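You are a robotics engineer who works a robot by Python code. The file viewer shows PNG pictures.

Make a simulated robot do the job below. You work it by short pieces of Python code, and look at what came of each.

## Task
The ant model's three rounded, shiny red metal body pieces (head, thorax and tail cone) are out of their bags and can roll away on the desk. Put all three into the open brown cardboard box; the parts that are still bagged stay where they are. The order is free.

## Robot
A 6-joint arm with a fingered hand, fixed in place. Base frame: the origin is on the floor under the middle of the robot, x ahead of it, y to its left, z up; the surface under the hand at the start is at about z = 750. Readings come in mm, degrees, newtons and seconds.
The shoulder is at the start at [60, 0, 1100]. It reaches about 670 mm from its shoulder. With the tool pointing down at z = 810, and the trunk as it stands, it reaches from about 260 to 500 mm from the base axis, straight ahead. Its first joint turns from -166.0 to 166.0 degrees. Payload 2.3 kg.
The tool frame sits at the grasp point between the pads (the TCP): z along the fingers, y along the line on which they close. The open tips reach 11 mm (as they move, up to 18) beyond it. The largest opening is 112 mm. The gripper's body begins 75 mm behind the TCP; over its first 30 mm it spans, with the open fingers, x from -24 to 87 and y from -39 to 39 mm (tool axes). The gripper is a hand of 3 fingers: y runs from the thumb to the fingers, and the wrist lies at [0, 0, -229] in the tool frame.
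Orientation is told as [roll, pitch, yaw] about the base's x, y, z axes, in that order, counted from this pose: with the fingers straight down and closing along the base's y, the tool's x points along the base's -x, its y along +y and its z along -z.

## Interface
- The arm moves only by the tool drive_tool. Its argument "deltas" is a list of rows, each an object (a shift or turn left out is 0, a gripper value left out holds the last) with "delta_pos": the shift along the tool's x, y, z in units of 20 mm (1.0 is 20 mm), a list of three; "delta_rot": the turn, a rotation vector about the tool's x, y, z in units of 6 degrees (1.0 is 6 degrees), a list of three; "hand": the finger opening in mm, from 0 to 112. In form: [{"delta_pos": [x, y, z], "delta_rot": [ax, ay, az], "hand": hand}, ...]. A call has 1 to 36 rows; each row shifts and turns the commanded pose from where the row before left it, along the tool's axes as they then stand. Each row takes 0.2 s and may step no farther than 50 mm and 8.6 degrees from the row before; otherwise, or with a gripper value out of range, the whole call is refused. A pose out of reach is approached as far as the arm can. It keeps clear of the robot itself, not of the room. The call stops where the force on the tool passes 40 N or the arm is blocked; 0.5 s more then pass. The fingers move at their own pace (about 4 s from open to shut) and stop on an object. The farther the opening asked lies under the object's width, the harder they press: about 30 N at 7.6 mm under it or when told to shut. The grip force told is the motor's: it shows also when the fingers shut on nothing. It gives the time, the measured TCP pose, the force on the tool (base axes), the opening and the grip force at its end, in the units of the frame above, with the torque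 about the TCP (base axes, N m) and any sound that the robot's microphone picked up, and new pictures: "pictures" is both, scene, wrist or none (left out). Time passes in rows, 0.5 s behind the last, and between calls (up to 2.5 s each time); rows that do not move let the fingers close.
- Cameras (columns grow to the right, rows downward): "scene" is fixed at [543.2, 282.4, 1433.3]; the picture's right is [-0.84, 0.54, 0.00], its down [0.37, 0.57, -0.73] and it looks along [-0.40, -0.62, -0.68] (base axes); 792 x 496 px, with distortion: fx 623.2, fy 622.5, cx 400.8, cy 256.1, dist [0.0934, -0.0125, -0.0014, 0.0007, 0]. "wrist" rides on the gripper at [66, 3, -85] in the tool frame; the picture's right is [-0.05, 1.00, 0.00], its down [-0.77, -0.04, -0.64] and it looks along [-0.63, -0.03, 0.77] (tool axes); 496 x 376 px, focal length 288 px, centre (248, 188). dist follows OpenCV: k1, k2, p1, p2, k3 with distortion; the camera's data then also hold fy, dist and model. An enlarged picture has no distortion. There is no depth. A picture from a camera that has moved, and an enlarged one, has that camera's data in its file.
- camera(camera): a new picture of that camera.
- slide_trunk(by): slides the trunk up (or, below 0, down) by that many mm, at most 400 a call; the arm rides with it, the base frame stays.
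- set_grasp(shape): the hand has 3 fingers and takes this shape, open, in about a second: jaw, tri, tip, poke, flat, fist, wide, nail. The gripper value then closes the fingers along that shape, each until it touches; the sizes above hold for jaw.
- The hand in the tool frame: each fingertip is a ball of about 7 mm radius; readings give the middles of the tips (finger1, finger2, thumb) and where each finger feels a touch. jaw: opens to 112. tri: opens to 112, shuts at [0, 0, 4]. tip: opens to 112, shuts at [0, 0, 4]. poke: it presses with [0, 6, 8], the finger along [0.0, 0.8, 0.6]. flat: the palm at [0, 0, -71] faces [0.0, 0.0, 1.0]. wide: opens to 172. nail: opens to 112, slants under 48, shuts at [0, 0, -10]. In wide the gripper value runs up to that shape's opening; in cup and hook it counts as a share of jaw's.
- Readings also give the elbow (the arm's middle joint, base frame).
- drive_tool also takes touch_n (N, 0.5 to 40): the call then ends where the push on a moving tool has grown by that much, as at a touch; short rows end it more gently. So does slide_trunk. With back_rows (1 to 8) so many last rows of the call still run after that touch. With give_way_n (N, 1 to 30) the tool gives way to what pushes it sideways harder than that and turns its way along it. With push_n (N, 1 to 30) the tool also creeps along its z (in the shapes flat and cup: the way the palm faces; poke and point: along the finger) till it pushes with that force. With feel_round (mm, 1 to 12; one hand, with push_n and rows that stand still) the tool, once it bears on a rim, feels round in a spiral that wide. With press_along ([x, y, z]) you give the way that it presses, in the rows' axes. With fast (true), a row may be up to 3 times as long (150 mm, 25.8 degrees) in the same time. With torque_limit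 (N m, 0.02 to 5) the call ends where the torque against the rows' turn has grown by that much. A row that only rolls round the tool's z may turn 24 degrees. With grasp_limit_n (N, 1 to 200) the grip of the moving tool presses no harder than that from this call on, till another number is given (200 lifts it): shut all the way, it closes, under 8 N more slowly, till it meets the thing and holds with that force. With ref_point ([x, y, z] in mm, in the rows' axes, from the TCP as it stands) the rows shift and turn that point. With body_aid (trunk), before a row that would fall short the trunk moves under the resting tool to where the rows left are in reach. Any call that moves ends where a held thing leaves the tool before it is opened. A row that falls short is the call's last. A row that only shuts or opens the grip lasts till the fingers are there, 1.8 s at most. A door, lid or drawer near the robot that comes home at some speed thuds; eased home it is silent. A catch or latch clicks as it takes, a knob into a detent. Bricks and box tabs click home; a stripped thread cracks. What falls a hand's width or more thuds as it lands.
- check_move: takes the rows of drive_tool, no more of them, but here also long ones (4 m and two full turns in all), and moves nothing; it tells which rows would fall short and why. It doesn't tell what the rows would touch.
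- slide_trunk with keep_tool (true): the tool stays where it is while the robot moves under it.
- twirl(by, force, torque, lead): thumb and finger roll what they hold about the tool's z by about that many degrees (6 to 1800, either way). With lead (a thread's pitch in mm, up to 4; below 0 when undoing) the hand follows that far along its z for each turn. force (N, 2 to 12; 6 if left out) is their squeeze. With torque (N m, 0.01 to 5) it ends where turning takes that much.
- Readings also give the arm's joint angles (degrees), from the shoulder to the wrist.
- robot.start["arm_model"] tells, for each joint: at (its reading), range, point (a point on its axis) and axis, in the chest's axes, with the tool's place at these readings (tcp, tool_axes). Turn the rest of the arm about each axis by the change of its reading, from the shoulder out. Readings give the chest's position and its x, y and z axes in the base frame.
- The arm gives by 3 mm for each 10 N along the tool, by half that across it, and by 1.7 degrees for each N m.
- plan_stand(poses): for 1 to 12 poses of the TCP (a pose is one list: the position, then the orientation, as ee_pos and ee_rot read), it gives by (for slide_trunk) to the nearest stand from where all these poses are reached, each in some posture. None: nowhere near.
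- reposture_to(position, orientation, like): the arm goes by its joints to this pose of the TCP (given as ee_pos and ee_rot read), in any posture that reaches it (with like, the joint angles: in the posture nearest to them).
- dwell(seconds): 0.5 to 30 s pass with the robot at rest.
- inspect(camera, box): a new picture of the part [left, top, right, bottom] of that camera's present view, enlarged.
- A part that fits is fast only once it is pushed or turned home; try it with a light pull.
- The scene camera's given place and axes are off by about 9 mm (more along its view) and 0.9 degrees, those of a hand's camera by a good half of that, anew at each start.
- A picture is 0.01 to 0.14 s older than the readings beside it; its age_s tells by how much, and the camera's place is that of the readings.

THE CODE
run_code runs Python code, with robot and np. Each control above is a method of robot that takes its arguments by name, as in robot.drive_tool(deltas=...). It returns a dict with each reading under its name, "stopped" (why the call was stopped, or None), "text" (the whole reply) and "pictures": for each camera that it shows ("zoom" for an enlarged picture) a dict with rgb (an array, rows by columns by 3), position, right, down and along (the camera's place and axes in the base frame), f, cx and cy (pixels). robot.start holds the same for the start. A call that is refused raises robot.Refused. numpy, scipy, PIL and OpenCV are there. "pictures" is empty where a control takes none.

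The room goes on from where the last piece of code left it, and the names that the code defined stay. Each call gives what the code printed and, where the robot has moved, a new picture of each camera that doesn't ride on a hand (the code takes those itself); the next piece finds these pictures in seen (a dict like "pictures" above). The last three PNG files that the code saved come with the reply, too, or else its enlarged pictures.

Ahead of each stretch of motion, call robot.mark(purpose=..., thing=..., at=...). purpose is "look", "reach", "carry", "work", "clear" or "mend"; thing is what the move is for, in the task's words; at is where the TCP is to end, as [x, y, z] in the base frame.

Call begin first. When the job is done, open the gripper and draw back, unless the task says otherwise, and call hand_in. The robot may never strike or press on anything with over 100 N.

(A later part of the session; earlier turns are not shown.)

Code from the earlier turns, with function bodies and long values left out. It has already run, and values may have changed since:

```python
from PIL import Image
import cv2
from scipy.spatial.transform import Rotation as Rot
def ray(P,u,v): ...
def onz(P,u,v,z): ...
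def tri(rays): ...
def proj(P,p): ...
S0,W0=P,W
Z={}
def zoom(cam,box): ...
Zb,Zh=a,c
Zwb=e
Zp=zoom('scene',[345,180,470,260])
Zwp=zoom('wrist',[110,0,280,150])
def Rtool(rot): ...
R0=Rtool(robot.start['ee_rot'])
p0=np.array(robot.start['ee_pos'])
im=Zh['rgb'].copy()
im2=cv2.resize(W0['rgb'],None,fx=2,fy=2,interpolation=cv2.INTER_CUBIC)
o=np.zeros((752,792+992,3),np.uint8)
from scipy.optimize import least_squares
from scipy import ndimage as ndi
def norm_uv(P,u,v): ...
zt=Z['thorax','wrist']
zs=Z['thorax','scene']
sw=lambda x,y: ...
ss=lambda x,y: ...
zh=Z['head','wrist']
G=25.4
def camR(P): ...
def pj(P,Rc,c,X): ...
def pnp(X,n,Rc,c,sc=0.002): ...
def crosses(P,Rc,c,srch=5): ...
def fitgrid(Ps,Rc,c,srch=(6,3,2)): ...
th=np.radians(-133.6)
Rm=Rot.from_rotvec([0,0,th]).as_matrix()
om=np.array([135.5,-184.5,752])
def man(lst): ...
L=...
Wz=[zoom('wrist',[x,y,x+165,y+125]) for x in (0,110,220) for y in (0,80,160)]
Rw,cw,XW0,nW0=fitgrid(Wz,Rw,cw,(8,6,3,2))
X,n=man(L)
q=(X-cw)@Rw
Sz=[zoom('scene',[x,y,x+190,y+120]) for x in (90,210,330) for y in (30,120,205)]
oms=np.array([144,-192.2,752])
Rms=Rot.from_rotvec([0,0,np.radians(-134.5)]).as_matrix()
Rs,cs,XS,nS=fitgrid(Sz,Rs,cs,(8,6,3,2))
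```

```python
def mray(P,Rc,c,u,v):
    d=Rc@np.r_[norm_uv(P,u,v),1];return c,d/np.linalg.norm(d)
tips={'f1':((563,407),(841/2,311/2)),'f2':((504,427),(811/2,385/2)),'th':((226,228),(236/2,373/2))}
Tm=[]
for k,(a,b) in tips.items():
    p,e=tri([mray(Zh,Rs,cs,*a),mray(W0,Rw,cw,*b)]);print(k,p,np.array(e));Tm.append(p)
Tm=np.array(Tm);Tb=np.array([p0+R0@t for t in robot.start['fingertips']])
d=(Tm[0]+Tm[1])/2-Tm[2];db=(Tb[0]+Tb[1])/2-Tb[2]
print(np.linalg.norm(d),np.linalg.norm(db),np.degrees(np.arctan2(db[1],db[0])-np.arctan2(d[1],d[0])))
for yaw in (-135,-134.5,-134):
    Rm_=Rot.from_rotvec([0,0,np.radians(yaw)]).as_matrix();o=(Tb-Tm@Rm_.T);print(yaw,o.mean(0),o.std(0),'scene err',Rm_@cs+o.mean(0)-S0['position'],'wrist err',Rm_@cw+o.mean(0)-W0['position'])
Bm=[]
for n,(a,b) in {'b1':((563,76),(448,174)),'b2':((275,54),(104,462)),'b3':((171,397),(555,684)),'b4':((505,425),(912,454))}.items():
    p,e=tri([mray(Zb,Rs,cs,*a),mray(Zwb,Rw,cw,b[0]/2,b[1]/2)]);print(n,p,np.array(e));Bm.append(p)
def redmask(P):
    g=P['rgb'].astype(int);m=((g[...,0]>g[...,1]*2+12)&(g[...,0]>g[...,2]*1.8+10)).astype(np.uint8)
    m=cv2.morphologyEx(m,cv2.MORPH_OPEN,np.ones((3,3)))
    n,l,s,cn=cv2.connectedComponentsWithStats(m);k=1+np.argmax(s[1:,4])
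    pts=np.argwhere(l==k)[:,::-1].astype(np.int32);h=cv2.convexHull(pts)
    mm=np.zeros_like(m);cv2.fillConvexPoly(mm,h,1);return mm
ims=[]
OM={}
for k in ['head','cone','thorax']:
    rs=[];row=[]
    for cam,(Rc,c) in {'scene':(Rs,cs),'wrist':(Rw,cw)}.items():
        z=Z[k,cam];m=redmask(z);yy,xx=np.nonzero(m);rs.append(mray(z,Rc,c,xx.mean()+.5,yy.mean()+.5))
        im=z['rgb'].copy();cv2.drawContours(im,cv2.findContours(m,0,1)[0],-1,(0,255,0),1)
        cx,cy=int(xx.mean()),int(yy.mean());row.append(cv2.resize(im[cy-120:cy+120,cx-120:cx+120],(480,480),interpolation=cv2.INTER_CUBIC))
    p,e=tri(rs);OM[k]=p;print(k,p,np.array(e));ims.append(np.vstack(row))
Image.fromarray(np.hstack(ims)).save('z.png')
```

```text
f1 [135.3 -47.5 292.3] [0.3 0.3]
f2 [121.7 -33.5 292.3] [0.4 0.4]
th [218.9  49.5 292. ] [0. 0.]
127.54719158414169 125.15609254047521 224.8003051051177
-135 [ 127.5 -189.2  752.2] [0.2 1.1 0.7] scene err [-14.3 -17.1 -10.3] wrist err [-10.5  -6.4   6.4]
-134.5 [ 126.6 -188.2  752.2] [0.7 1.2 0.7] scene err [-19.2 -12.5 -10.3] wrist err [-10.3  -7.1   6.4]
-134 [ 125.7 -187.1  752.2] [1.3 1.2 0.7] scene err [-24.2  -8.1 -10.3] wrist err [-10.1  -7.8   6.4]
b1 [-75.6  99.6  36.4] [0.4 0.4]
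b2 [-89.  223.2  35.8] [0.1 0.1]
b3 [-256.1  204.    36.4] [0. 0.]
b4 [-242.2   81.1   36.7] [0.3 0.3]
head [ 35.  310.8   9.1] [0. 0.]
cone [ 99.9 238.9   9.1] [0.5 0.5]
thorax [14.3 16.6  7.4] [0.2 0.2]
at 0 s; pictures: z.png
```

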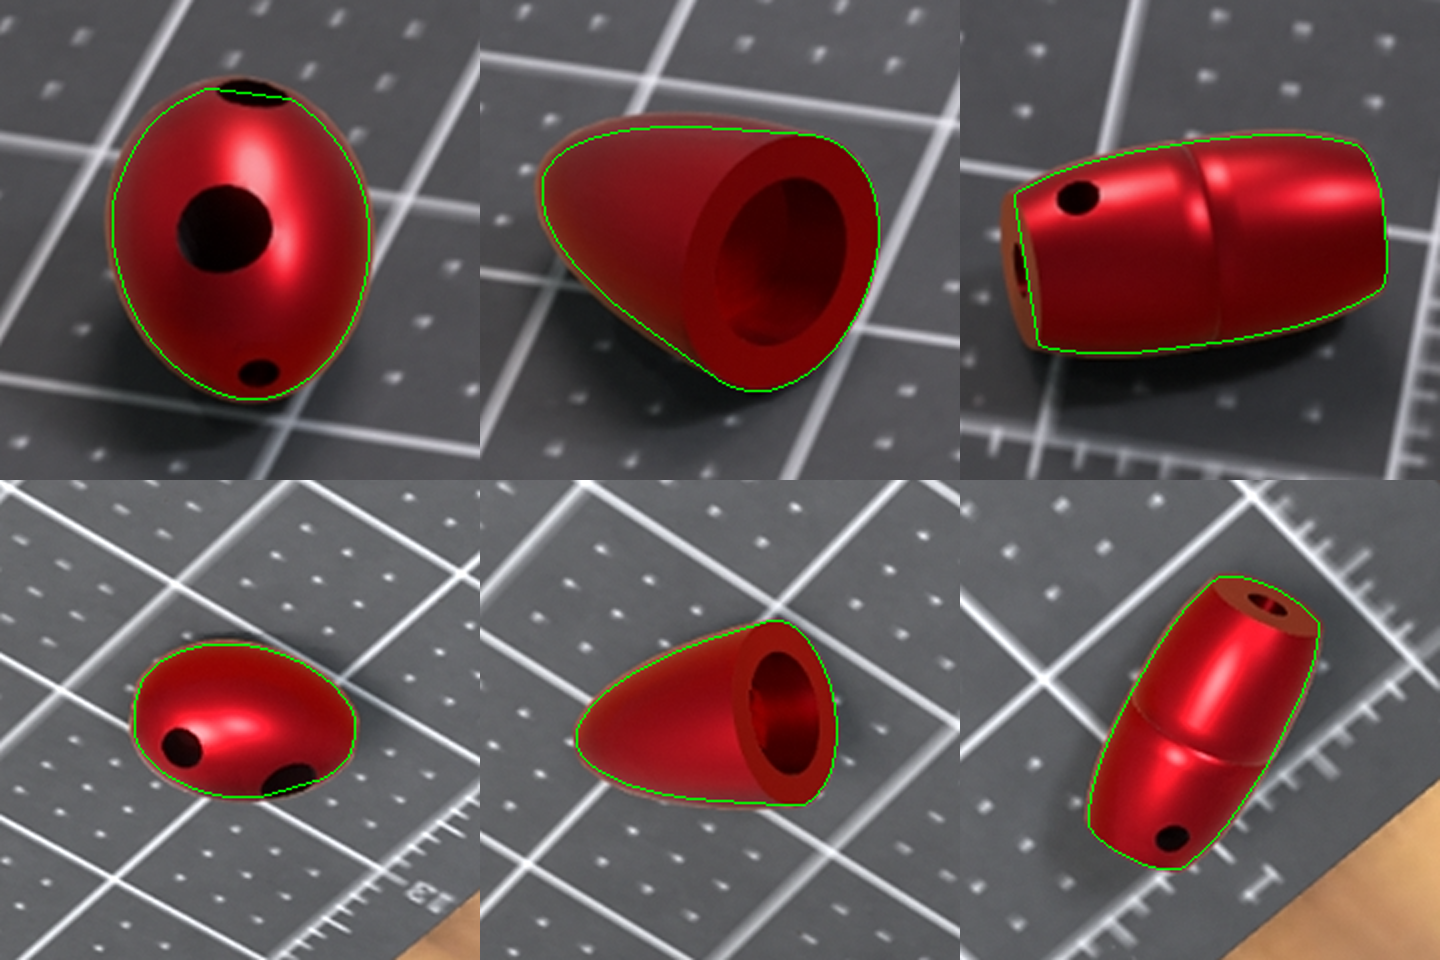

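```python
Rm=Rot.from_rotvec([0,0,np.radians(-135.1)]).as_matrix();om=(Tb-Tm@Rm.T).mean(0)
m2b=lambda p:np.array(p)@Rm.T+om
def redmask2(P):
    g=P['rgb'].astype(int);m=((g[...,0]>g[...,1]*1.25+10)&(g[...,0]>g[...,2]*1.2+10)).astype(np.uint8)
    m=m&cv2.dilate(redmask(P),np.ones((17,17)))
    m=cv2.morphologyEx(m,cv2.MORPH_OPEN,np.ones((2,2)))
    return np.argwhere(m)[:,::-1]+.0
ang=np.radians(np.arange(0,360,10));D=np.c_[np.cos(ang),np.sin(ang)]
def model(kind,x):
    c=x[:3];a=np.array([np.cos(x[3])*np.cos(x[4]),np.sin(x[3])*np.cos(x[4]),np.sin(x[4])]);Lh,r,k=x[5:8]
    t=np.sin(np.linspace(-np.pi/2,np.pi/2,41))
    if kind=='head': rr=r*np.sqrt(np.clip(1-t*t,0,1))*(1+k*t)
    if kind=='thorax': rr=r*(1-k*t*t)
    if kind=='cone': rr=r*np.clip(1-((1-t)/2)**2,0,1)**k
    e1=np.cross(a,[0,0,1]);e1/=np.linalg.norm(e1);e2=np.cross(a,e1);ph=np.linspace(0,2*np.pi,48,endpoint=False)
    return (c+t[:,None,None]*Lh*a+rr[:,None,None]*(np.cos(ph)[:,None]*e1+np.sin(ph)[:,None]*e2)).reshape(-1,3)
def fitobj(kind,views,x0):
    sup=[(redmask2(P)@D.T).max(0) for P,_,_ in views]
    def f(x):
        X=model(kind,x)
        return np.concatenate([((pj(P,Rc,c,X)[0]@D.T).max(0)-s)*np.linalg.norm(x[:3]-c)/P['f'] for (P,Rc,c),s in zip(views,sup)])
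    r=least_squares(f,x0,loss='soft_l1',f_scale=.3);return r.x,np.std(r.fun)
OF={}
for k,yw,el,Lh,r,kk in [('head',200,0,13,9,0),('cone',230,.3,12,10,.6),('thorax',115,0,12.5,7.4,.3)]:
    x,e=fitobj(k,[(Z[k,'scene'],Rs,cs),(Z[k,'wrist'],Rw,cw)],np.r_[OM[k],np.radians(yw),el,Lh,r,kk]);OF[k]=x
    print(k,'mat',x[:3],'base',m2b(x[:3]),'yaw %.1f el %.1f len %.1f dia %.1f k %.2f err %.2f'%(np.degrees(x[3])-135.1,np.degrees(x[4]),2*x[5],2*x[6],x[7],e),'zmin %.1f'%model(k,x)[:,2].min())
print('box',m2b(Bm),m2b(np.mean(Bm,0)))
def mz(P,Rc,c,u,v,z):
    o,d=mray(P,Rc,c,u,v);return o+d*(z-o[2])/d[2]
for uv in [(515,245),(490,480),(530,100)]: print('edge',mz(S0,Rs,cs,*uv,-2),m2b(mz(S0,Rs,cs,*uv,-2)))
a=zoom('wrist',[300,0,496,190]);b=zoom('scene',[440,200,792,496])
Image.fromarray(a['rgb']).resize((992,752),Image.LANCZOS).save('z.png');Image.fromarray(b['rgb']).save('z2.png')
```

```text
head mat [ 34.5 310.5   9.3] base [ 322.4 -433.8  761.5] yaw 70.2 el -4.2 len 28.9 dia 19.9 k -0.10 err 0.08 zmin -0.7
code8:15: RuntimeWarning: divide by zero encountered in power
  if kind=='cone': rr=r*np.clip(1-((1-t)/2)**2,0,1)**k
code8:17: RuntimeWarning: invalid value encountered in multiply
  return (c+t[:,None,None]*Lh*a+rr[:,None,None]*(np.cos(ph)[:,None]*e1+np.sin(ph)[:,None]*e2)).reshape(-1,3)
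code6:7: RuntimeWarning: invalid value encountered in matmul
  q=(np.atleast_2d(X)-c)@Rc;x=q[:,0]/q[:,2];y=q[:,1]/q[:,2]
cone mat [102.3 244.1   8.2] base [ 227.6 -434.5  760.4] yaw 106.4 el 12.4 len 28.2 dia 21.1 k 0.62 err 0.12 zmin -0.5
thorax mat [14.1 16.9  7.4] base [ 129.7 -211.3  759.6] yaw -21.5 el -0.1 len 26.1 dia 15.7 k 0.27 err 0.12 zmin -0.5
box [[ 251.5 -206.6  788.6]
 [ 348.2 -284.7  788. ]
 [ 453.1 -153.1  788.6]
 [ 356.5  -75.9  788.9]] [ 352.4 -180.1  788.5]
edge [166.8 -76.1  -2. ] [ -44.1 -253.3  750.2]
edge [-241.3  -74.5   -2. ] [246.   33.7 750.2]
edge [640.8 -73.9  -2. ] [-378.3 -589.4  750.2]
at 0 s; pictures: z.png, z2.png
```

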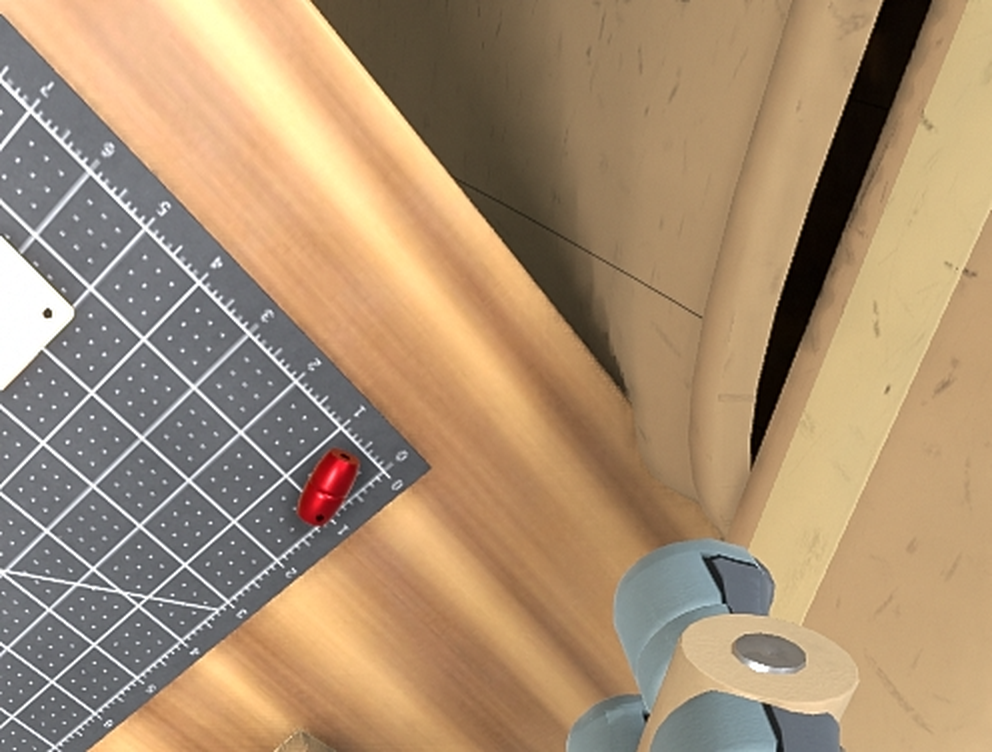

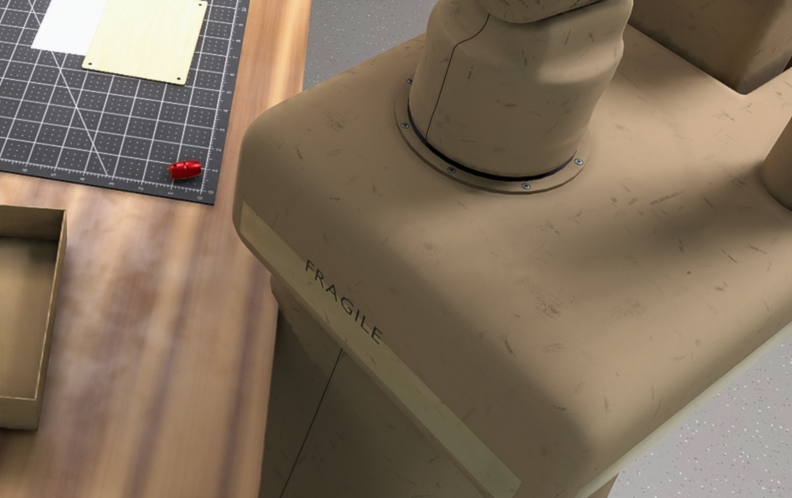

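```python
AM=robot.start['arm_model']
def fk(q):
    p=np.array(AM['tcp'],float);R=np.array(AM['tool_axes']).T
    for i in range(6,-1,-1):
        a=np.array(AM['axis'][i]);
        if not a.any(): continue
        Q=Rot.from_rotvec(a/np.linalg.norm(a)*np.radians(q[i]-AM['at'][i])).as_matrix();o=np.array(AM['point'][i])
        p=o+Q@(p-o);R=Q@R
    return p+[-0.5,-0.7,1100.3],R
def ik(p,R,q0):
    idx=[0,1,3,4,5,6];rg=np.array(AM['range'])[idx]
    def f(x):
        q=np.zeros(7);q[idx]=x;a,b=fk(q);return np.r_[a-p,200*Rot.from_matrix(b@R.T).as_rotvec()]
    r=least_squares(f,np.clip(np.array(q0)[idx],rg[:,0]+.1,rg[:,1]-.1),bounds=(rg[:,0],rg[:,1]));q=np.zeros(7);q[idx]=r.x
    return q,np.linalg.norm(r.fun)
def Rlean(yaw,lean=0,ldir=0):
    d=np.array([np.cos(np.radians(ldir)),np.sin(np.radians(ldir)),0]);ax=np.cross([0,0,-1],d)
    return Rot.from_rotvec(ax*np.radians(lean)).as_matrix()@Rtool([0,0,yaw])
def eul(R): return Rot.from_matrix(R@np.diag([-1,1,-1.])).as_euler('xyz',degrees=True)
def torows(p,R,poses):
    rows=[]
    for q,Q,h in poses:
        r={'delta_pos':(R.T@(q-p)/20).tolist(),'delta_rot':(np.degrees(Rot.from_matrix(R.T@Q).as_rotvec())/6).tolist()}
        if h is not None: r['hand']=float(h)
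        rows.append(r);p,R=q,Q
    return rows
A=np.array
seq=[(A([129.7,-211.3,810]),Rlean(-21.5)),(A([129.7,-211.3,764]),Rlean(-21.5)),(A([140,-215,830]),Rlean(-21.5)),(A([360,-150,830]),Rlean(-40)),(A([360,-150,765]),Rlean(-40)),(A([360,-150,830]),Rlean(-40)),
(A([227,-432,830]),Rlean(-73.6,13,-69)),(A([227,-432,765]),Rlean(-73.6,13,-69)),(A([227,-432,830]),Rlean(-73.6,13,-69)),(A([350,-180,830]),Rlean(-75)),(A([310,-414,820]),Rlean(-109.8,24,-59)),(A([322,-434,766]),Rlean(-109.8,24,-59))]
q=AM['at']
for p,R in seq:
    q,e=ik(p,R,q);print(p,eul(R),q,'%.1f'%e)
print(robot.check_move(deltas=torows(p0,R0,[(p,R,34) for p,R in seq]))['text'])
for lean in (18,20,22,24): print(lean,robot.plan_stand(poses=[[322,-434,766]+eul(Rlean(-109.8,lean,-59)).tolist()])['text'])
for lean in (7,9,11,13): print(lean,robot.plan_stand(poses=[[227,-432,765]+eul(Rlean(-73.6,lean,-69)).tolist()])['text'])
for h in (25,30,35,40):
    a=A([m2b(mz(S0,Rs,cs,*uv,h)) for uv in [(141.5,328),(260,305),(210,277),(190,363.5),(165,291),(240,345)]])
    b=A([m2b(mz(W0,Rw,cw,*uv,h)) for uv in [(214.5,268),(287.5,268),(251,246),(251,290)]])
    for s in (a,b):
        r=least_squares(lambda x:np.linalg.norm(s[:,:2]-x[:2],axis=1)-x[2],[430,-370,70]);print(h,r.x)
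```

```text
[ 129.7 -211.3  810. ] [  0.    0.  -21.5] [ 72.5  42.9   0.  135.2  46.4   1.1 172. ] 5.3
[ 129.7 -211.3  764. ] [  0.    0.  -21.5] [ 71.3  55.3   0.  126.4  48.6  -0.8 172. ] 5.6
[ 140 -215  830] [  0.    0.  -21.5] [ 71.5  38.    0.  137.3  46.6   2.7 172. ] 13.6
[ 360 -150  830] [  0.   0. -40.] [ 21.8  47.7   0.  108.8 164.  -21.7 133.8] 33.0
[ 360 -150  765] [  0.   0. -40.] [ 23.   61.9   0.  100.  164.  -16.8 130.6] 24.0
[ 360 -150  830] [  0.   0. -40.] [ 21.8  47.7   0.  108.8 164.  -21.7 133.8] 33.0
[ 227 -432  830] [  1.1 -13.  -73.7] [ 64.6  61.6   0.   78.6 164.  -24.8 125.5] 35.9
[ 227 -432  765] [  1.1 -13.  -73.7] [ 65.2  74.8   0.   68.9 164.  -21.6 123.8] 30.8
[ 227 -432  830] [  1.1 -13.  -73.7] [ 64.6  61.6   0.   78.6 164.  -24.8 125.5] 35.9
[ 350 -180  830] [  0.   0. -75.] [ 26.9  48.3   0.  107.3 164.  -22.4 163.9] 34.5
[ 310 -414  820] [  19.   -14.9 -112.3] [ 56.6  65.2   0.   76.  164.  -14.9 165.9] 15.6
[ 322 -434  766] [  19.   -14.9 -112.3] [ 56.3  80.9   0.   57.7 164.  -17.  167. ] 20.1
would fall short: row 1, 2, 3, 4, 5, 6, 7, 8, 9, 10, 11, 12 (row 1: joint 6 at its end (1 is at the shoulder); short by 175.0 mm and 13.0 degrees; another posture of the arm reaches the last pose; with body_aid the robot looks for a place from which the rows are in reach)
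fingertips at the last pose, as now bent (base frame): [[385.0, -445.0, 779.0], [377.0, -463.0, 784.0], [267.0, -419.0, 743.0]]
18 by: None
20 by: None
22 by: -100.0
24 by: -100.0
7 by: None
9 by: None
11 by: -100.0
13 by: -100.0
25 [ 434.8 -353.    77.3]
25 [ 456.1 -340.1   78.3]
30 [ 435.5 -348.2   76.7]
30 [ 448.9 -339.8   77.2]
35 [ 436.2 -343.4   76.1]
35 [ 441.8 -339.5   76.2]
40 [ 437.  -338.7   75.5]
40 [ 434.6 -339.2   75.1]
at 0 s; pictures: scene
```

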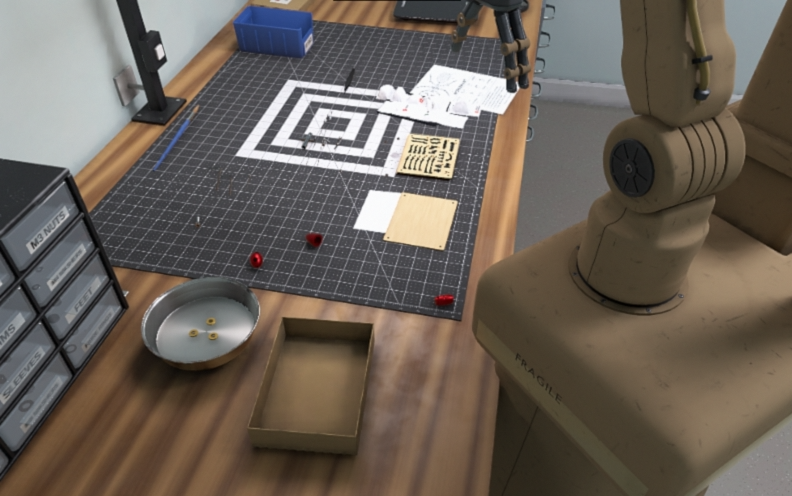

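```python
rng=np.random.default_rng(0)
def iku(p,R,q0):
    idx=[0,1,3,4,5,6]
    def f(x):
        q=np.zeros(7);q[idx]=x;a,b=fk(q);return np.r_[a-p,200*Rot.from_matrix(b@R.T).as_rotvec()]
    r=least_squares(f,np.array(q0,float)[idx],method='lm',max_nfev=300);q=np.zeros(7);q[idx]=r.x
    return q,np.linalg.norm(r.fun)
def allik(p,R):
    out=[]
    j1=-np.degrees(np.arctan2(p[1],p[0]-61))
    for w in [(-20,60,0),(20,-60,0),(160,60,0),(-160,-60,0),(-20,60,170),(160,-60,170),(90,40,90),(-90,-40,90)]:
        q,e=iku(p,R,[j1,55,0,100,*w]);q=(q+180)%360-180
        if e<.5 and q[3]>15 and not any(np.abs(q-o).max()<2 for o in out): out.append(q)
    return sorted(out,key=lambda q:-q[5])
print(allik(p0,R0))
for n,p,ys,l,ld in [('thorax',[129.7,-211.3,764],(-21.5,158.5),0,0),('thorax',[129.7,-211.3,764],(-21.5,158.5),10,108),('thorax',[129.7,-211.3,764],(-21.5,158.5),10,-72),('thorax',[129.7,-211.3,830],(-21.5,158.5),0,0),('box',[352,-180,765],(0,-40,90),0,0),('cone',[227,-432,765],(-73.6,106.4),13,-69),('head',[322,-434,766],(-109.8,70.2),24,-59)]:
    for y in ys: print(n,y,l,ld,allik(A(p),Rlean(y,l,ld)))
```

```text
[array([ 99.7,  20. ,   0. ,  85.5, -25.9,  88.8, 144.1]), array([  99.8,   20. ,    0. ,   85.5, -153.8,  -88.7,   16.2])]
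thorax -21.5 0 0 [array([ 71.9,  55.4,   0. , 128.4, 177.8,   4.4,  39.6]), array([  71.9,   55.4,    0. ,  128.4,   -0. ,   -4.4, -138.1])]
thorax 158.5 0 0 [array([  71.9,   55.4,    0. ,  128.4,  177.8,    4.4, -140.4]), array([ 71.9,  55.4,   0. , 128.4,  -0. ,  -4.4,  41.9])]
thorax -21.5 10 108 [array([  71.9,   57.9,    0. ,  116.3,   -4.3,   18.3, -145.3]), array([  71.9,   57.9,    0. ,  116.3, -175.1,  -18.2,   43.8])]
thorax 158.5 10 108 [array([ 71.9,  57.9,   0. , 116.3,  -4.3,  18.3,  34.7]), array([  71.9,   57.9,    0. ,  116.3, -175.1,  -18.2, -136.2])]
thorax -21.5 10 -72 [array([ 71.9,  56.6,   0. , 138.5, 172.5,  29.1,  32.4]), array([  71.8,   56.6,    0. ,  138.4,    7.3,  -29.1, -132.8])]
thorax 158.5 10 -72 [array([  71.9,   56.6,    0. ,  138.5,  172.5,   29.1, -147.6]), array([ 71.8,  56.6,   0. , 138.4,   7.3, -29.1,  47.2])]
thorax -21.5 0 0 [array([  71.9,   37.4,    0. ,  134.8,   -1.7,    9.1, -143.2]), array([  71.9,   37.4,    0. ,  134.8, -177.2,   -9. ,   41.3])]
thorax 158.5 0 0 [array([ 71.9,  37.4,   0. , 134.8,  -1.7,   9.1,  36.8]), array([  71.9,   37.4,    0. ,  134.8, -177.2,   -9. , -138.7])]
box 0 0 0 [array([  31.6,   65.1,    0. ,   88.2,   -7.8,   30.8, -129.5]), array([  31.6,   65.1,    0. ,   88.2, -172.1,  -30.8,   66.2])]
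box -40 0 0 [array([ 31.6,  65.1,   0. ,  88.2,  -7.8,  30.8, -89.5]), array([  31.6,   65.1,    0. ,   88.2, -172.1,  -30.8,  106.2])]
box 90 0 0 [array([ 31.6,  65.1,   0. ,  88.2,  -7.8,  30.8, 140.5]), array([  31.6,   65.1,    0. ,   88.2, -172.1,  -30.8,  -23.8])]
cone -73.6 13 -69 [array([ 68.9,  81.9,   0. ,  48.7, -10.9,  42.2, -96.3]), array([  68.9,   81.9,    0. ,   48.8, -169. ,  -42.2,  105.5])]
cone 106.4 13 -69 [array([ 68.9,  81.9,   0. ,  48.7, -10.9,  42.2,  83.7]), array([  68.9,   81.9,    0. ,   48.8, -169. ,  -42.2,  -74.5])]
head -109.8 24 -59 [array([ 58.9,  86.1,   0. ,  43.2,  -7.8,  30.9, -47. ]), array([  58.9,   86.1,    0. ,   43.2, -172.1,  -30.8,  148.7])]
head 70.2 24 -59 [array([ 58.9,  86.1,   0. ,  43.2,  -7.8,  30.9, 133. ]), array([  58.9,   86.1,    0. ,   43.2, -172.1,  -30.8,  -31.3])]
at 0 s; pictures: none, as the robot has not moved
```

```python
for uv in [(625,385),(640,450),(660,480),(695,500),(730,538),(750,470)]:
    o,d=mray(a if isinstance(a,dict) else zoom('wrist',[300,0,496,190]),Rw,cw,uv[0]/2,uv[1]/2);o=m2b(o);d=Rm@d
    print(uv,[o+d*(y-o[1])/d[1] for y in (-90,-105,-120)])
for lean in (17,19,21,23):
    s=[(A([310,-414,830]),Rlean(70.2,lean,-59),34),(A([322.4,-433.8,766]),Rlean(70.2,lean,-59),34)]
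    print('head',lean,robot.check_move(deltas=torows(p0,R0,s))['text'].split('\n')[0],allik(s[1][0],s[1][1])[:1])
for lean in (6,8,10,12):
    s=[(A([225,-422,830]),Rlean(106.4,lean,-69),34),(A([227,-432.5,765]),Rlean(106.4,lean,-69),34)]
    print('cone',lean,robot.check_move(deltas=torows(p0,R0,s))['text'].split('\n')[0],allik(s[1][0],s[1][1])[:1])
for lean in (0,4,7):
    s=[(A([225,-422,830]),Rlean(106.4,12,-69),34),(A([352,-180,830]),Rlean(130),34),(A([352,-180,765]),Rlean(130),34),(A([352,-180,830]),Rlean(130),34),(A([132,-216,830]),Rlean(158.5,lean,108),34),(A([129.7,-211.3,764]),Rlean(158.5,lean,108),34)]
    print('thorax',lean,robot.check_move(deltas=torows(p0,R0,s))['text'].split('\n')[0],allik(s[-1][0],s[-1][1])[:1])
Image.fromarray(zoom('scene',[440,290,560,440])['rgb']).save('z.png')
```

```text
(625, 385) [array([115.2, -90. , 715.8]), array([ 103.1, -105. ,  743.9]), array([  91., -120.,  772.])]
(640, 450) [array([130.8, -90. , 739.9]), array([ 117.7, -105. ,  766.4]), array([ 104.5, -120. ,  793. ])]
(660, 480) [array([133.7, -90. , 759. ]), array([ 120.4, -105. ,  784.2]), array([ 107. , -120. ,  809.5])]
(695, 500) [array([129.2, -90. , 783.3]), array([ 116.2, -105. ,  807. ]), array([ 103.2, -120. ,  830.7])]
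(730, 538) [array([130. , -90. , 808.6]), array([ 116.9, -105. ,  830.6]), array([ 103.9, -120. ,  852.7])]
(750, 470) [array([107.2, -90. , 805.7]), array([  95.6, -105. ,  827.9]), array([  84. , -120. ,  850.1])]
head 17 would fall short: row 2 (row 2: the arm is stretched; short by 20.0 mm and 0.0 degrees; the last pose is in reach with the trunk moved by -100.0 mm; with body_aid the robot looks for a place from which the rows are in reach) []
head 19 would fall short: row 2 (row 2: the arm is stretched; short by 8.0 mm and 0.0 degrees; the last pose is in reach with the trunk moved by -50.0 mm; with body_aid the robot looks for a place from which the rows are in reach) []
head 21 every row is in reach [array([ 58.8,  91.5,   0. ,  29.9, -11.3,  43.7, 129.7])]
head 23 every row is in reach [array([ 58.8,  87.5,   0. ,  39.6,  -8.9,  34.6, 132.1])]
cone 6 would fall short: row 2 (row 2: the arm is stretched; short by 23.0 mm and 0.0 degrees; the last pose is in reach with the trunk moved by -50.0 mm; with body_aid the robot looks for a place from which the rows are in reach) []
cone 8 every row is in reach [array([ 68.9,  96.7,   0. ,  15.6, -19.3,  70.2,  75.3])]
cone 10 every row is in reach [array([ 68.9,  87.1,   0. ,  36.3, -14.3,  54.3,  80.2])]
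cone 12 every row is in reach [array([ 68.9,  83.5,   0. ,  44.9, -11.9,  46.1,  82.6])]
thorax 0 every row is in reach [array([  71.9,   55.4,    0. ,  128.4,  177.8,    4.4, -140.4])]
thorax 4 every row is in reach [array([ 71.9,  56. ,   0. , 123.8,  -0.1,   4.9,  37.3])]
thorax 7 every row is in reach [array([ 71.9,  56.8,   0. , 120.1,  -2.4,  11.6,  36.2])]
at 0 s; pictures: scene, z.png
```

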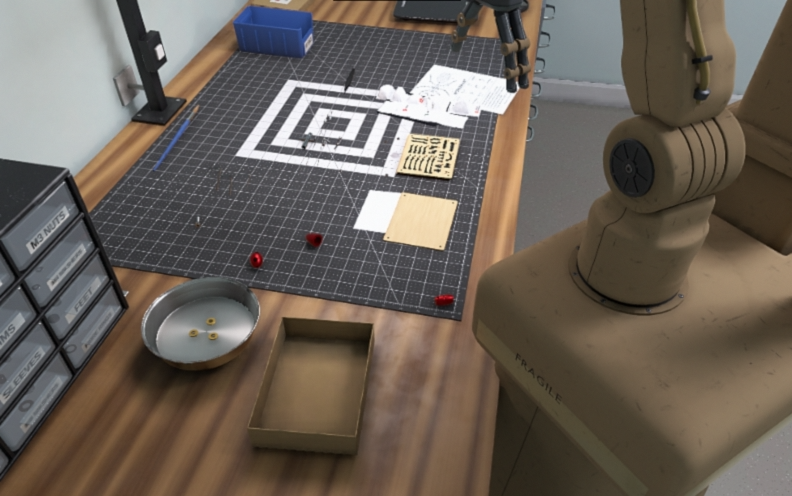

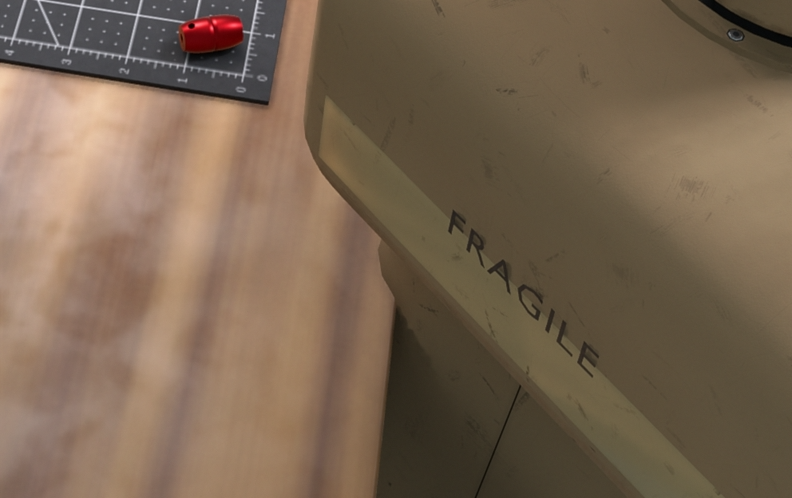

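```python
from scipy.spatial.transform import Slerp
cur={'p':p0.copy(),'R':R0.copy(),'h':112}
def bez(pts,t):
    pts=[A(p,float) for p in pts]
    while len(pts)>1: pts=[a+(b-a)*t for a,b in zip(pts,pts[1:])]
    return pts[0]
def ease(n,r=.25):
    t=(np.arange(n)+.5)/n;v=np.minimum(1,np.minimum(t,1-t)/r+.12);return np.cumsum(v)/v.sum()
def path(ctrl,R1,n,h=None,rspan=(0,1),p=None,R=None):
    p=cur['p'] if p is None else p;R=cur['R'] if R is None else R
    ts=np.linspace(0,1,400);C=A([bez([p]+list(ctrl),t) for t in ts]);s=np.r_[0,np.cumsum(np.linalg.norm(np.diff(C,axis=0),axis=1))];s=s/s[-1]
    sl=Slerp([0,1],Rot.from_matrix([R,R1]));out=[]
    for u in ease(n):
        out.append((A([np.interp(u,s,C[:,k]) for k in range(3)]),sl(np.clip((u-rspan[0])/(rspan[1]-rspan[0]),0,1)).as_matrix(),h))
    return out
last=robot.start
def preview(poses,show=3):
    q=last['joint angles'];rows=torows(cur['p'],cur['R'],poses);mx=0
    for i,(p,R,h) in enumerate(poses):
        q2,e=iku(p,R,q);mx=max(mx,np.abs(q2-q).max());q=q2
        if i%show==0 or i==len(poses)-1: print(i,p,eul(R),q,'%.1f'%e)
    print('max step %.1f mm %.1f deg; joint %.1f'%(max(np.linalg.norm(r['delta_pos']) for r in rows)*20,max(np.linalg.norm(r['delta_rot']) for r in rows)*6,mx))
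    print(robot.check_move(deltas=rows)['text'])
def go(poses,**kw):
    global last
    last=robot.drive_tool(deltas=torows(cur['p'],cur['R'],poses),**kw)
    if last['stopped']: cur['p']=A(last['ee_pos']);cur['R']=Rtool(last['ee_rot'])
    else: cur['p'],cur['R']=poses[-1][0].copy(),poses[-1][1].copy()
    print(last['text']);print('cmd',cur['p'],eul(cur['R']))
    return last
Rc_=Rlean(106.4,10.5,-72)
gc=A([226.3,-430.1,752.2+9.4])-Rc_[:,2]*4
pre=gc-Rc_[:,2]*45
ps=path([A([190,-410,960]),pre],Rc_,20,38)
preview(ps)
```

```text
0 [  11.7 -316.2 1047.1] [-0.1 -0.   1.4] [ 98.9  20.2   0.   85.6 -25.7  88.1 143.8] 0.0
3 [  44.2 -333.3 1029.8] [-1.2  1.  13.6] [ 92.5  23.2   0.   85.8 -24.2  82.5 140.3] 0.0
6 [  94.5 -359.4  997.1] [-2.4  2.9 33.3] [ 83.7  30.2   0.   83.6 -22.3  74.  133. ] 0.0
9 [ 140.8 -383.   957.3] [-2.8  5.1 53. ] [ 77.   39.3   0.   78.9 -20.5  66.1 123.2] 0.0
12 [ 180.6 -402.6  909.3] [-2.5  7.4 72.7] [ 72.2  50.1   0.   72.2 -18.4  58.6 110.9] 0.0
15 [ 210.4 -416.3  852.8] [-1.4  9.4 92.5] [ 69.4  62.3   0.   64.1 -15.7  51.5  95.8] 0.0
18 [ 222.5 -421.2  814.4] [ -0.4  10.4 104.9] [ 68.6  70.5   0.   58.3 -13.5  47.5  84.8] 0.0
19 [ 223.5 -421.6  809.8] [ -0.3  10.5 106.4] [ 68.5  71.5   0.   57.6 -13.2  47.1  83.4] 0.0
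max step 21.8 mm 6.6 deg; joint 5.4
every row is in reach
fingertips at the last pose, as now bent (base frame): [[169.0, -450.0, 807.0], [163.0, -432.0, 803.0], [286.0, -406.0, 807.0]]
at 0 s; pictures: scene
```

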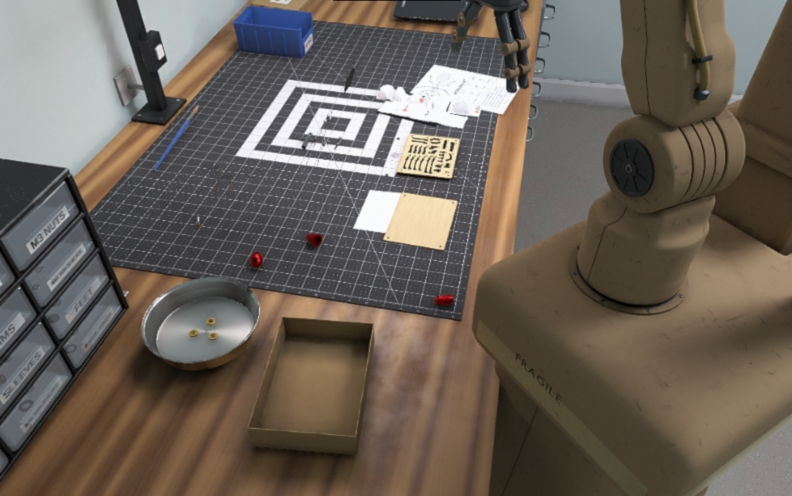

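```python
robot.mark(purpose='reach',thing='tail cone',at=gc.tolist())
r=go(ps,pictures='both')
def snap(name='w.png'):
    W=robot.camera(camera='wrist')['pictures']['wrist']
    u=pj(S0,Rs,cs,(A(last['ee_pos'])-om)@Rm)[0][0]
    z=zoom('scene',[u[0]-72,u[1]-35,u[0]+72,u[1]+55])
    o=np.zeros((752,792+992,3),np.uint8);o[:498,:792]=z['rgb'];o[:,792:]=cv2.resize(W['rgb'],None,fx=2,fy=2,interpolation=cv2.INTER_CUBIC)
    for t in last['fingertips']:
        q=(A(last['ee_pos'])+Rtool(last['ee_rot'])@t-om)@Rm;uu,d=pj(z,Rs,cs,q)
        cv2.circle(o,tuple(int(x) for x in uu[0]),int(7*z['f']/d[0]),(0,255,0),1)
    Image.fromarray(o).save(name);return W,z
W1,Z1=snap()
```

```text
t: 4.5
ee_pos: [224.3, -422.7, 810.4]
ee_rot: [-0.4, 10.2, 106.3]
wrist_force: [0.0, -0.3, 0.3]
ft_torque: [0.03, -0.02, 0.0]
finger_gap: 37.4
grasp_force: 0.1
shape: jaw
fingertips: [[10.0, 26.3, 5.5], [-10.3, 25.4, 5.2], [0.0, -26.5, 3.4]]
joint angles: [68.3, 72.6, 0.0, 55.0, -13.8, 49.1, 83.1]
elbow: [141.6, -212.7, 1140.3]
joints allow a turn about the tool's z of: [90.0, -250.0]
trunk travel left (down, up): [-455.0, 135.0]
chest position: [-1.8, -0.4, 1099.9]
chest axes: [[1.0, 0.0, 0.0008], [0.0, 1.0, 0.0003], [-0.0008, -0.0003, 1.0]]
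cmd [ 223.5 -421.6  809.8] [ -0.3  10.5 106.4]
at 4 s; pictures: scene, w.png
```

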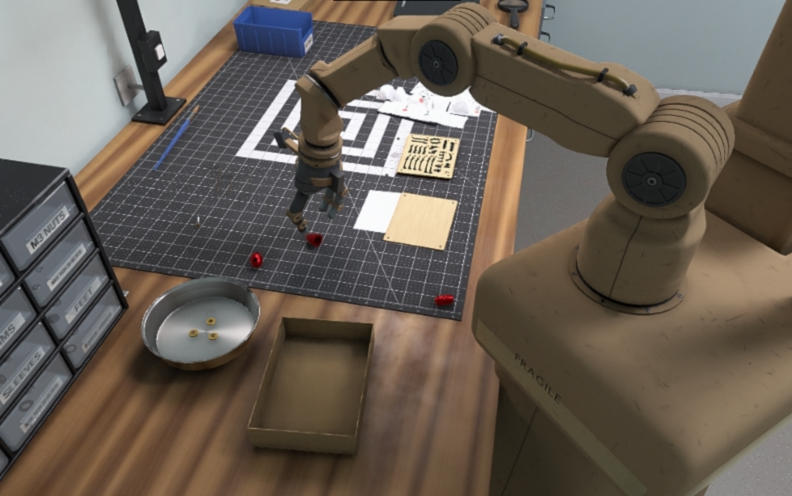

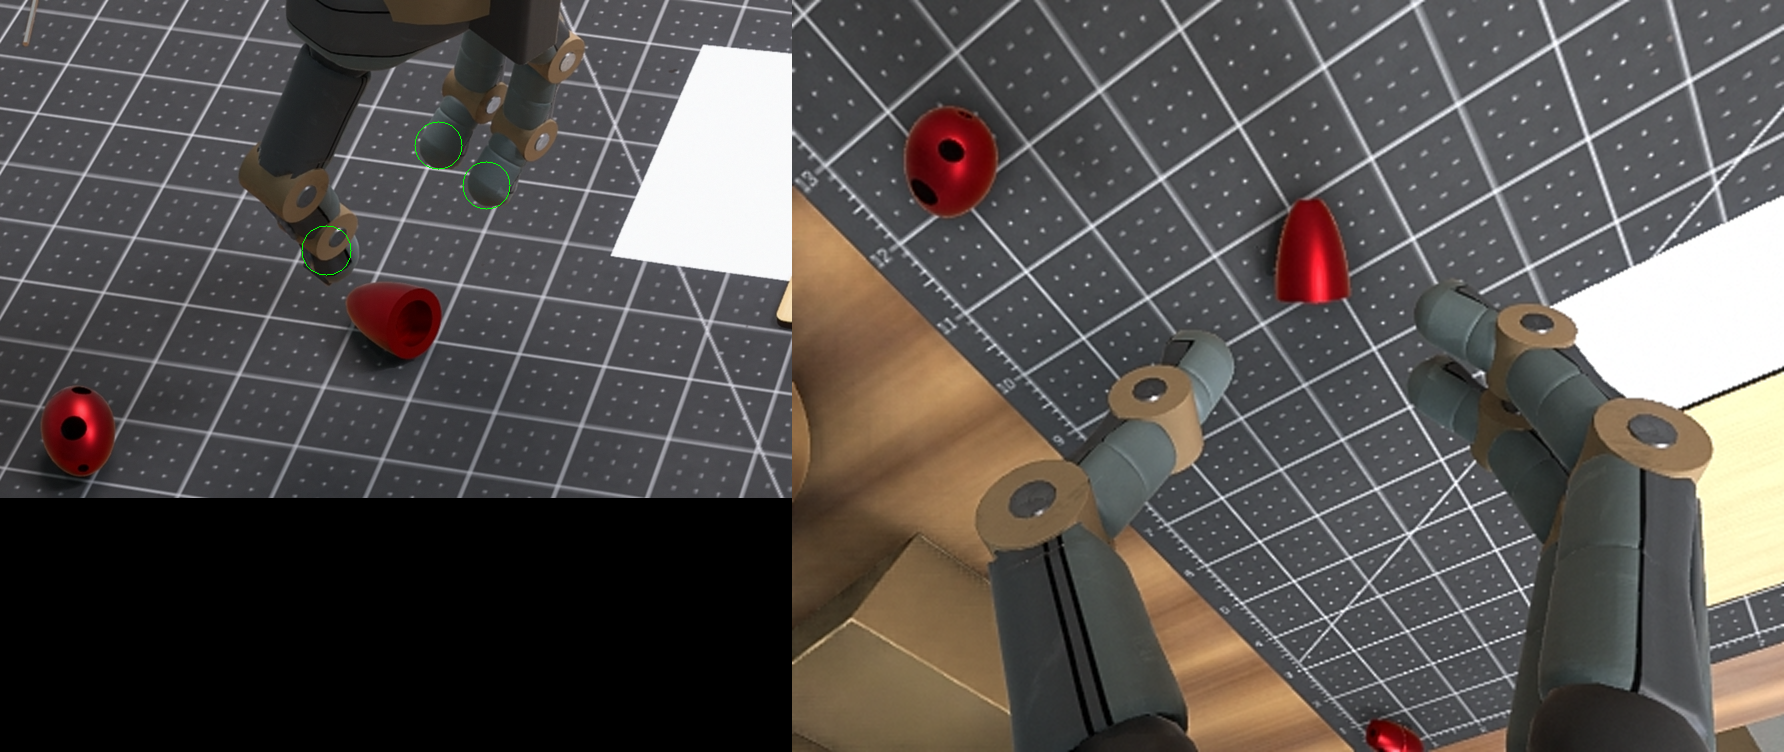

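```python
HE_R=R0.T@Rm@Rw;HE_t=R0.T@(m2b(cw)-p0)
print(HE_t)
def wristfit(W):
    p=A(last['ee_pos']);R=Rtool(last['ee_rot'])
    Rc=Rm.T@R@HE_R;c=Rm.T@(p+R@HE_t-om)
    Rc2,c2,X,n=fitgrid([W],Rc,c,(8,5,3,2))
    Rt=Rm@Rc2@HE_R.T;pt=m2b(c2)-Rt@HE_t
    print('tool by vision - reading',pt-p,np.degrees(Rot.from_matrix(Rt@R.T).as_rotvec()).round(2))
    return Rc2,c2,pt-p
Rw1,cw1,d1=wristfit(W1)
for t,(a,b) in zip(last['fingertips'],[((441,144),(1447-792,313)),((488,184),(1437-792,386)),((328,256),(1200-792,365))]):
    p,e=tri([mray(Z1,Rs,cs,*a),mray(W1,Rw1,cw1,b[0]/2,b[1]/2)]);print(m2b(p)-(A(last['ee_pos'])+Rtool(last['ee_rot'])@t),A(e))
zc=zoom('wrist',[200,80,320,170]);zhd=zoom('wrist',[20,35,140,125])
for k,z in (('cone',zc),('head',zhd)):
    x,e=fitobj(k,[(Z[k,'scene'],Rs,cs),(Z[k,'wrist'],Rw,cw),(z,Rw1,cw1)],OF[k]);OF[k]=x
    print(k,'mat',x[:3],'base',m2b(x[:3]),'yaw %.1f el %.1f len %.1f dia %.1f k %.2f err %.2f'%(np.degrees(x[3])-135.1,np.degrees(x[4]),2*x[5],2*x[6],x[7],e),'zmin %.1f'%model(k,x)[:,2].min())
```

```text
[ 76.3  -3.4 -93.7]
grid 46 med err mrad 0.49
tool by vision - reading [-1.8  0.3 -0.9] [ 0. -0. -0.]
[-0.8 -0.1  0.2] [0.2 0.2]
[-1.2 -1.1 -0.5] [0.3 0.3]
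[-0.9 -0.3 -2.4] [0.6 0.6]
cone mat [102.2 243.7   8.2] base [ 227.4 -434.2  760.4] yaw 106.4 el 12.2 len 27.3 dia 20.9 k 0.51 err 0.21 zmin -0.6
head mat [ 34.6 310.6   9.2] base [ 322.4 -433.9  761.4] yaw 70.7 el -3.5 len 29.1 dia 20.0 k -0.10 err 0.10 zmin -0.8
at 4 s; pictures: 072_zoom.png, 073_zoom.png
```

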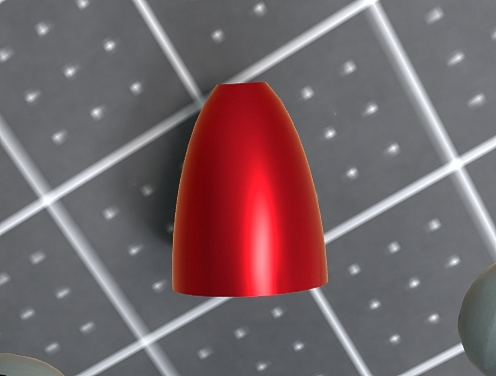

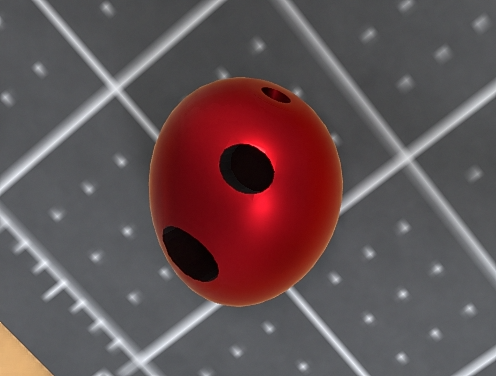

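```python
off=A(last['ee_pos'])-cur['p']
tgt=A([227.2,-429.1,767.4])
robot.mark(purpose='reach',thing='tail cone',at=tgt.tolist())
r=go(path([tgt-off],Rc_,8),touch_n=3,grasp_limit_n=8)
W2,Z2=snap()
```

```text
t: 6.9
ee_pos: [227.6, -430.7, 768.4]
ee_rot: [-0.3, 10.4, 106.2]
wrist_force: [-0.2, -0.9, 0.2]
ft_torque: [0.0, 0.01, 0.03]
finger_gap: 37.4
grasp_force: 0.1
shape: jaw
fingertips: [[10.0, 26.3, 5.5], [-10.3, 25.4, 5.2], [0.0, -26.5, 3.4]]
joint angles: [68.4, 84.9, 0.0, 40.3, -14.6, 52.0, 82.2]
elbow: [147.4, -214.4, 1091.3]
joints allow a turn about the tool's z of: [90.0, -250.0]
trunk travel left (down, up): [-455.0, 135.0]
chest position: [-1.8, -0.4, 1099.9]
chest axes: [[1.0, 0.0, 0.0008], [0.0, 1.0, 0.0002], [-0.0008, -0.0002, 1.0]]
cmd [ 226.4 -428.   766.8] [ -0.3  10.5 106.4]
at 7 s; pictures: scene, w.png
```

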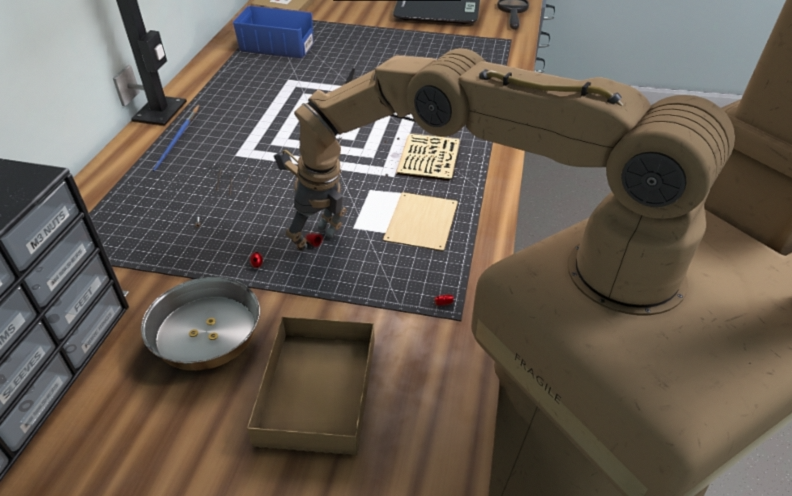

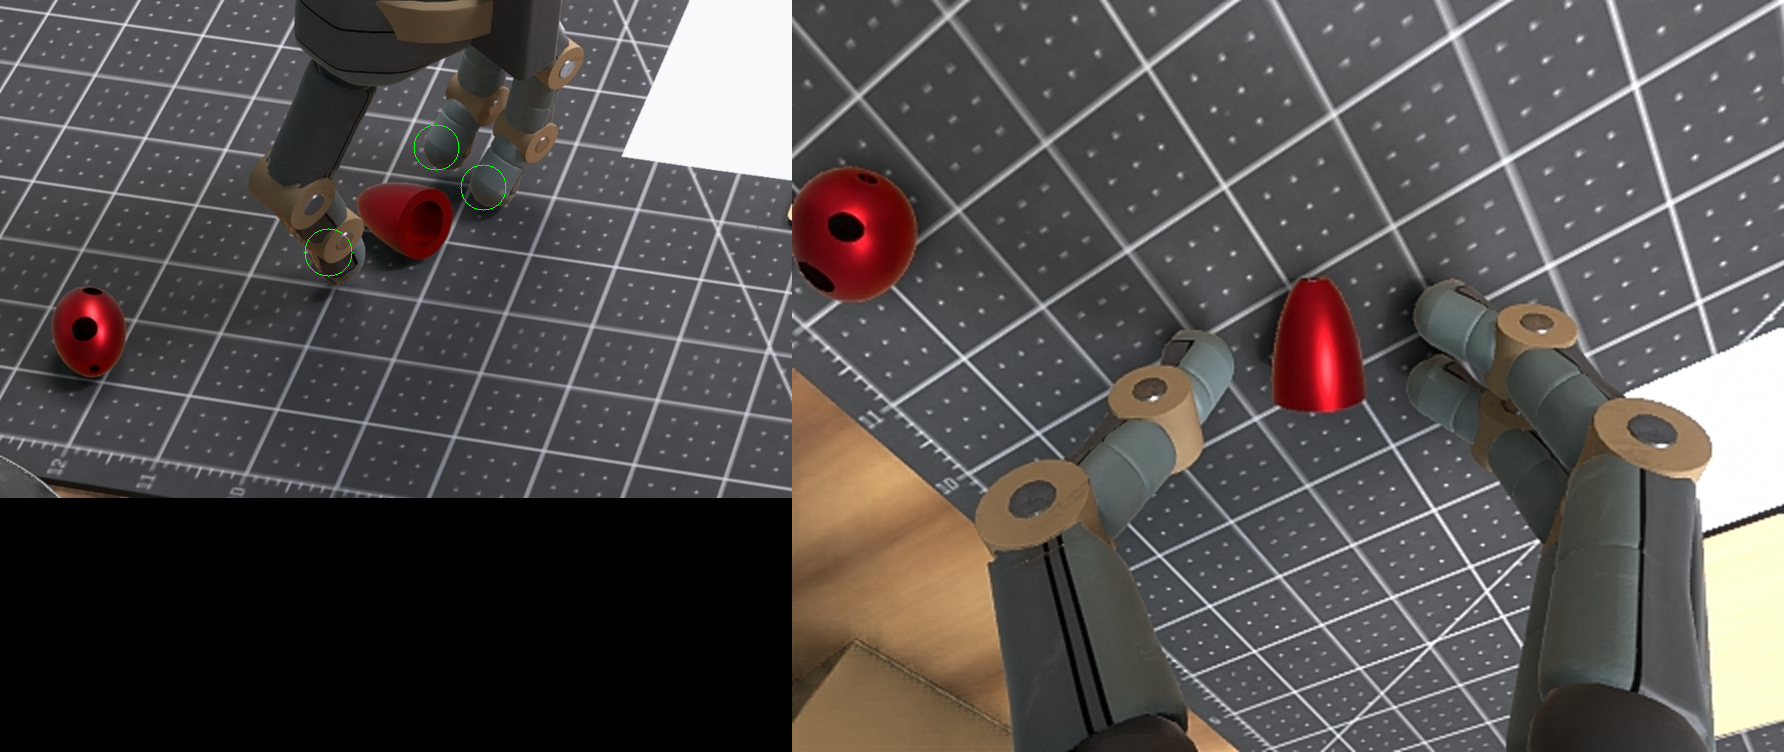

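```python
def relto(k,W):
    Rc,c,d=wristfit(W);x=OF[k];cen=m2b(x[:3]);yw=x[3]+np.radians(-135.1);a=A([np.cos(yw),np.sin(yw),0]);b=np.cross([0,0,1],a)
    for t in last['fingertips']:
        p=A(last['ee_pos'])+d+Rtool(last['ee_rot'])@t;print('along %.1f across %.1f height %.1f'%((p-cen)@a,(p-cen)@b,p[2]-om[2]))
    return Rc,c,d
_=relto('cone',W2)
```

```text
grid 31 med err mrad 0.49
tool by vision - reading [-2.8  1.  -0.3] [ 0.1 -0.   0.1]
along -5.7 across 27.5 height 12.1
along 14.3 across 26.6 height 8.8
along 4.4 across -25.3 height 12.7
at 7 s; pictures: none, as the robot has not moved
```

```python
robot.mark(purpose='reach',thing='tail cone',at=[228,-430.3,767.4])
p=cur['p']+[0.6,0.3,-1.0]
r=go([(p,cur['R'],28),(p,cur['R'],0),(p,cur['R'],0)],grasp_limit_n=8)
W3,Z3=snap()
```

```text
t: 9.0
ee_pos: [228.6, -427.8, 767.3]
ee_rot: [-0.3, 10.4, 106.2]
wrist_force: [0.9, -0.4, 0.3]
mean force: [-0.02, 0.0, 0.43]
ft_torque: [0.02, -0.01, -0.04]
finger_gap: 14.6
grasp_force: 7.6
shape: jaw
fingertips: [[10.2, 13.2, 4.2], [-9.3, 16.6, 3.7], [0.1, -14.2, 3.1]]
touch: [[7.6, 8.4, 4.4], [-9.3, 11.7, 4.1], [-1.3, -9.2, 4.5]]
joint angles: [68.2, 85.0, 0.0, 40.5, -14.5, 51.6, 82.5]
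elbow: [148.6, -214.0, 1088.5]
joints allow a turn about the tool's z of: [90.0, -250.0]
trunk travel left (down, up): [-455.0, 135.0]
chest position: [-1.7, -0.3, 1099.9]
chest axes: [[1.0, 0.0, 0.0007], [0.0, 1.0, 0.0002], [-0.0007, -0.0002, 1.0]]
cmd [ 227.  -427.7  765.8] [ -0.3  10.5 106.4]
at 9 s; pictures: scene, w.png
```

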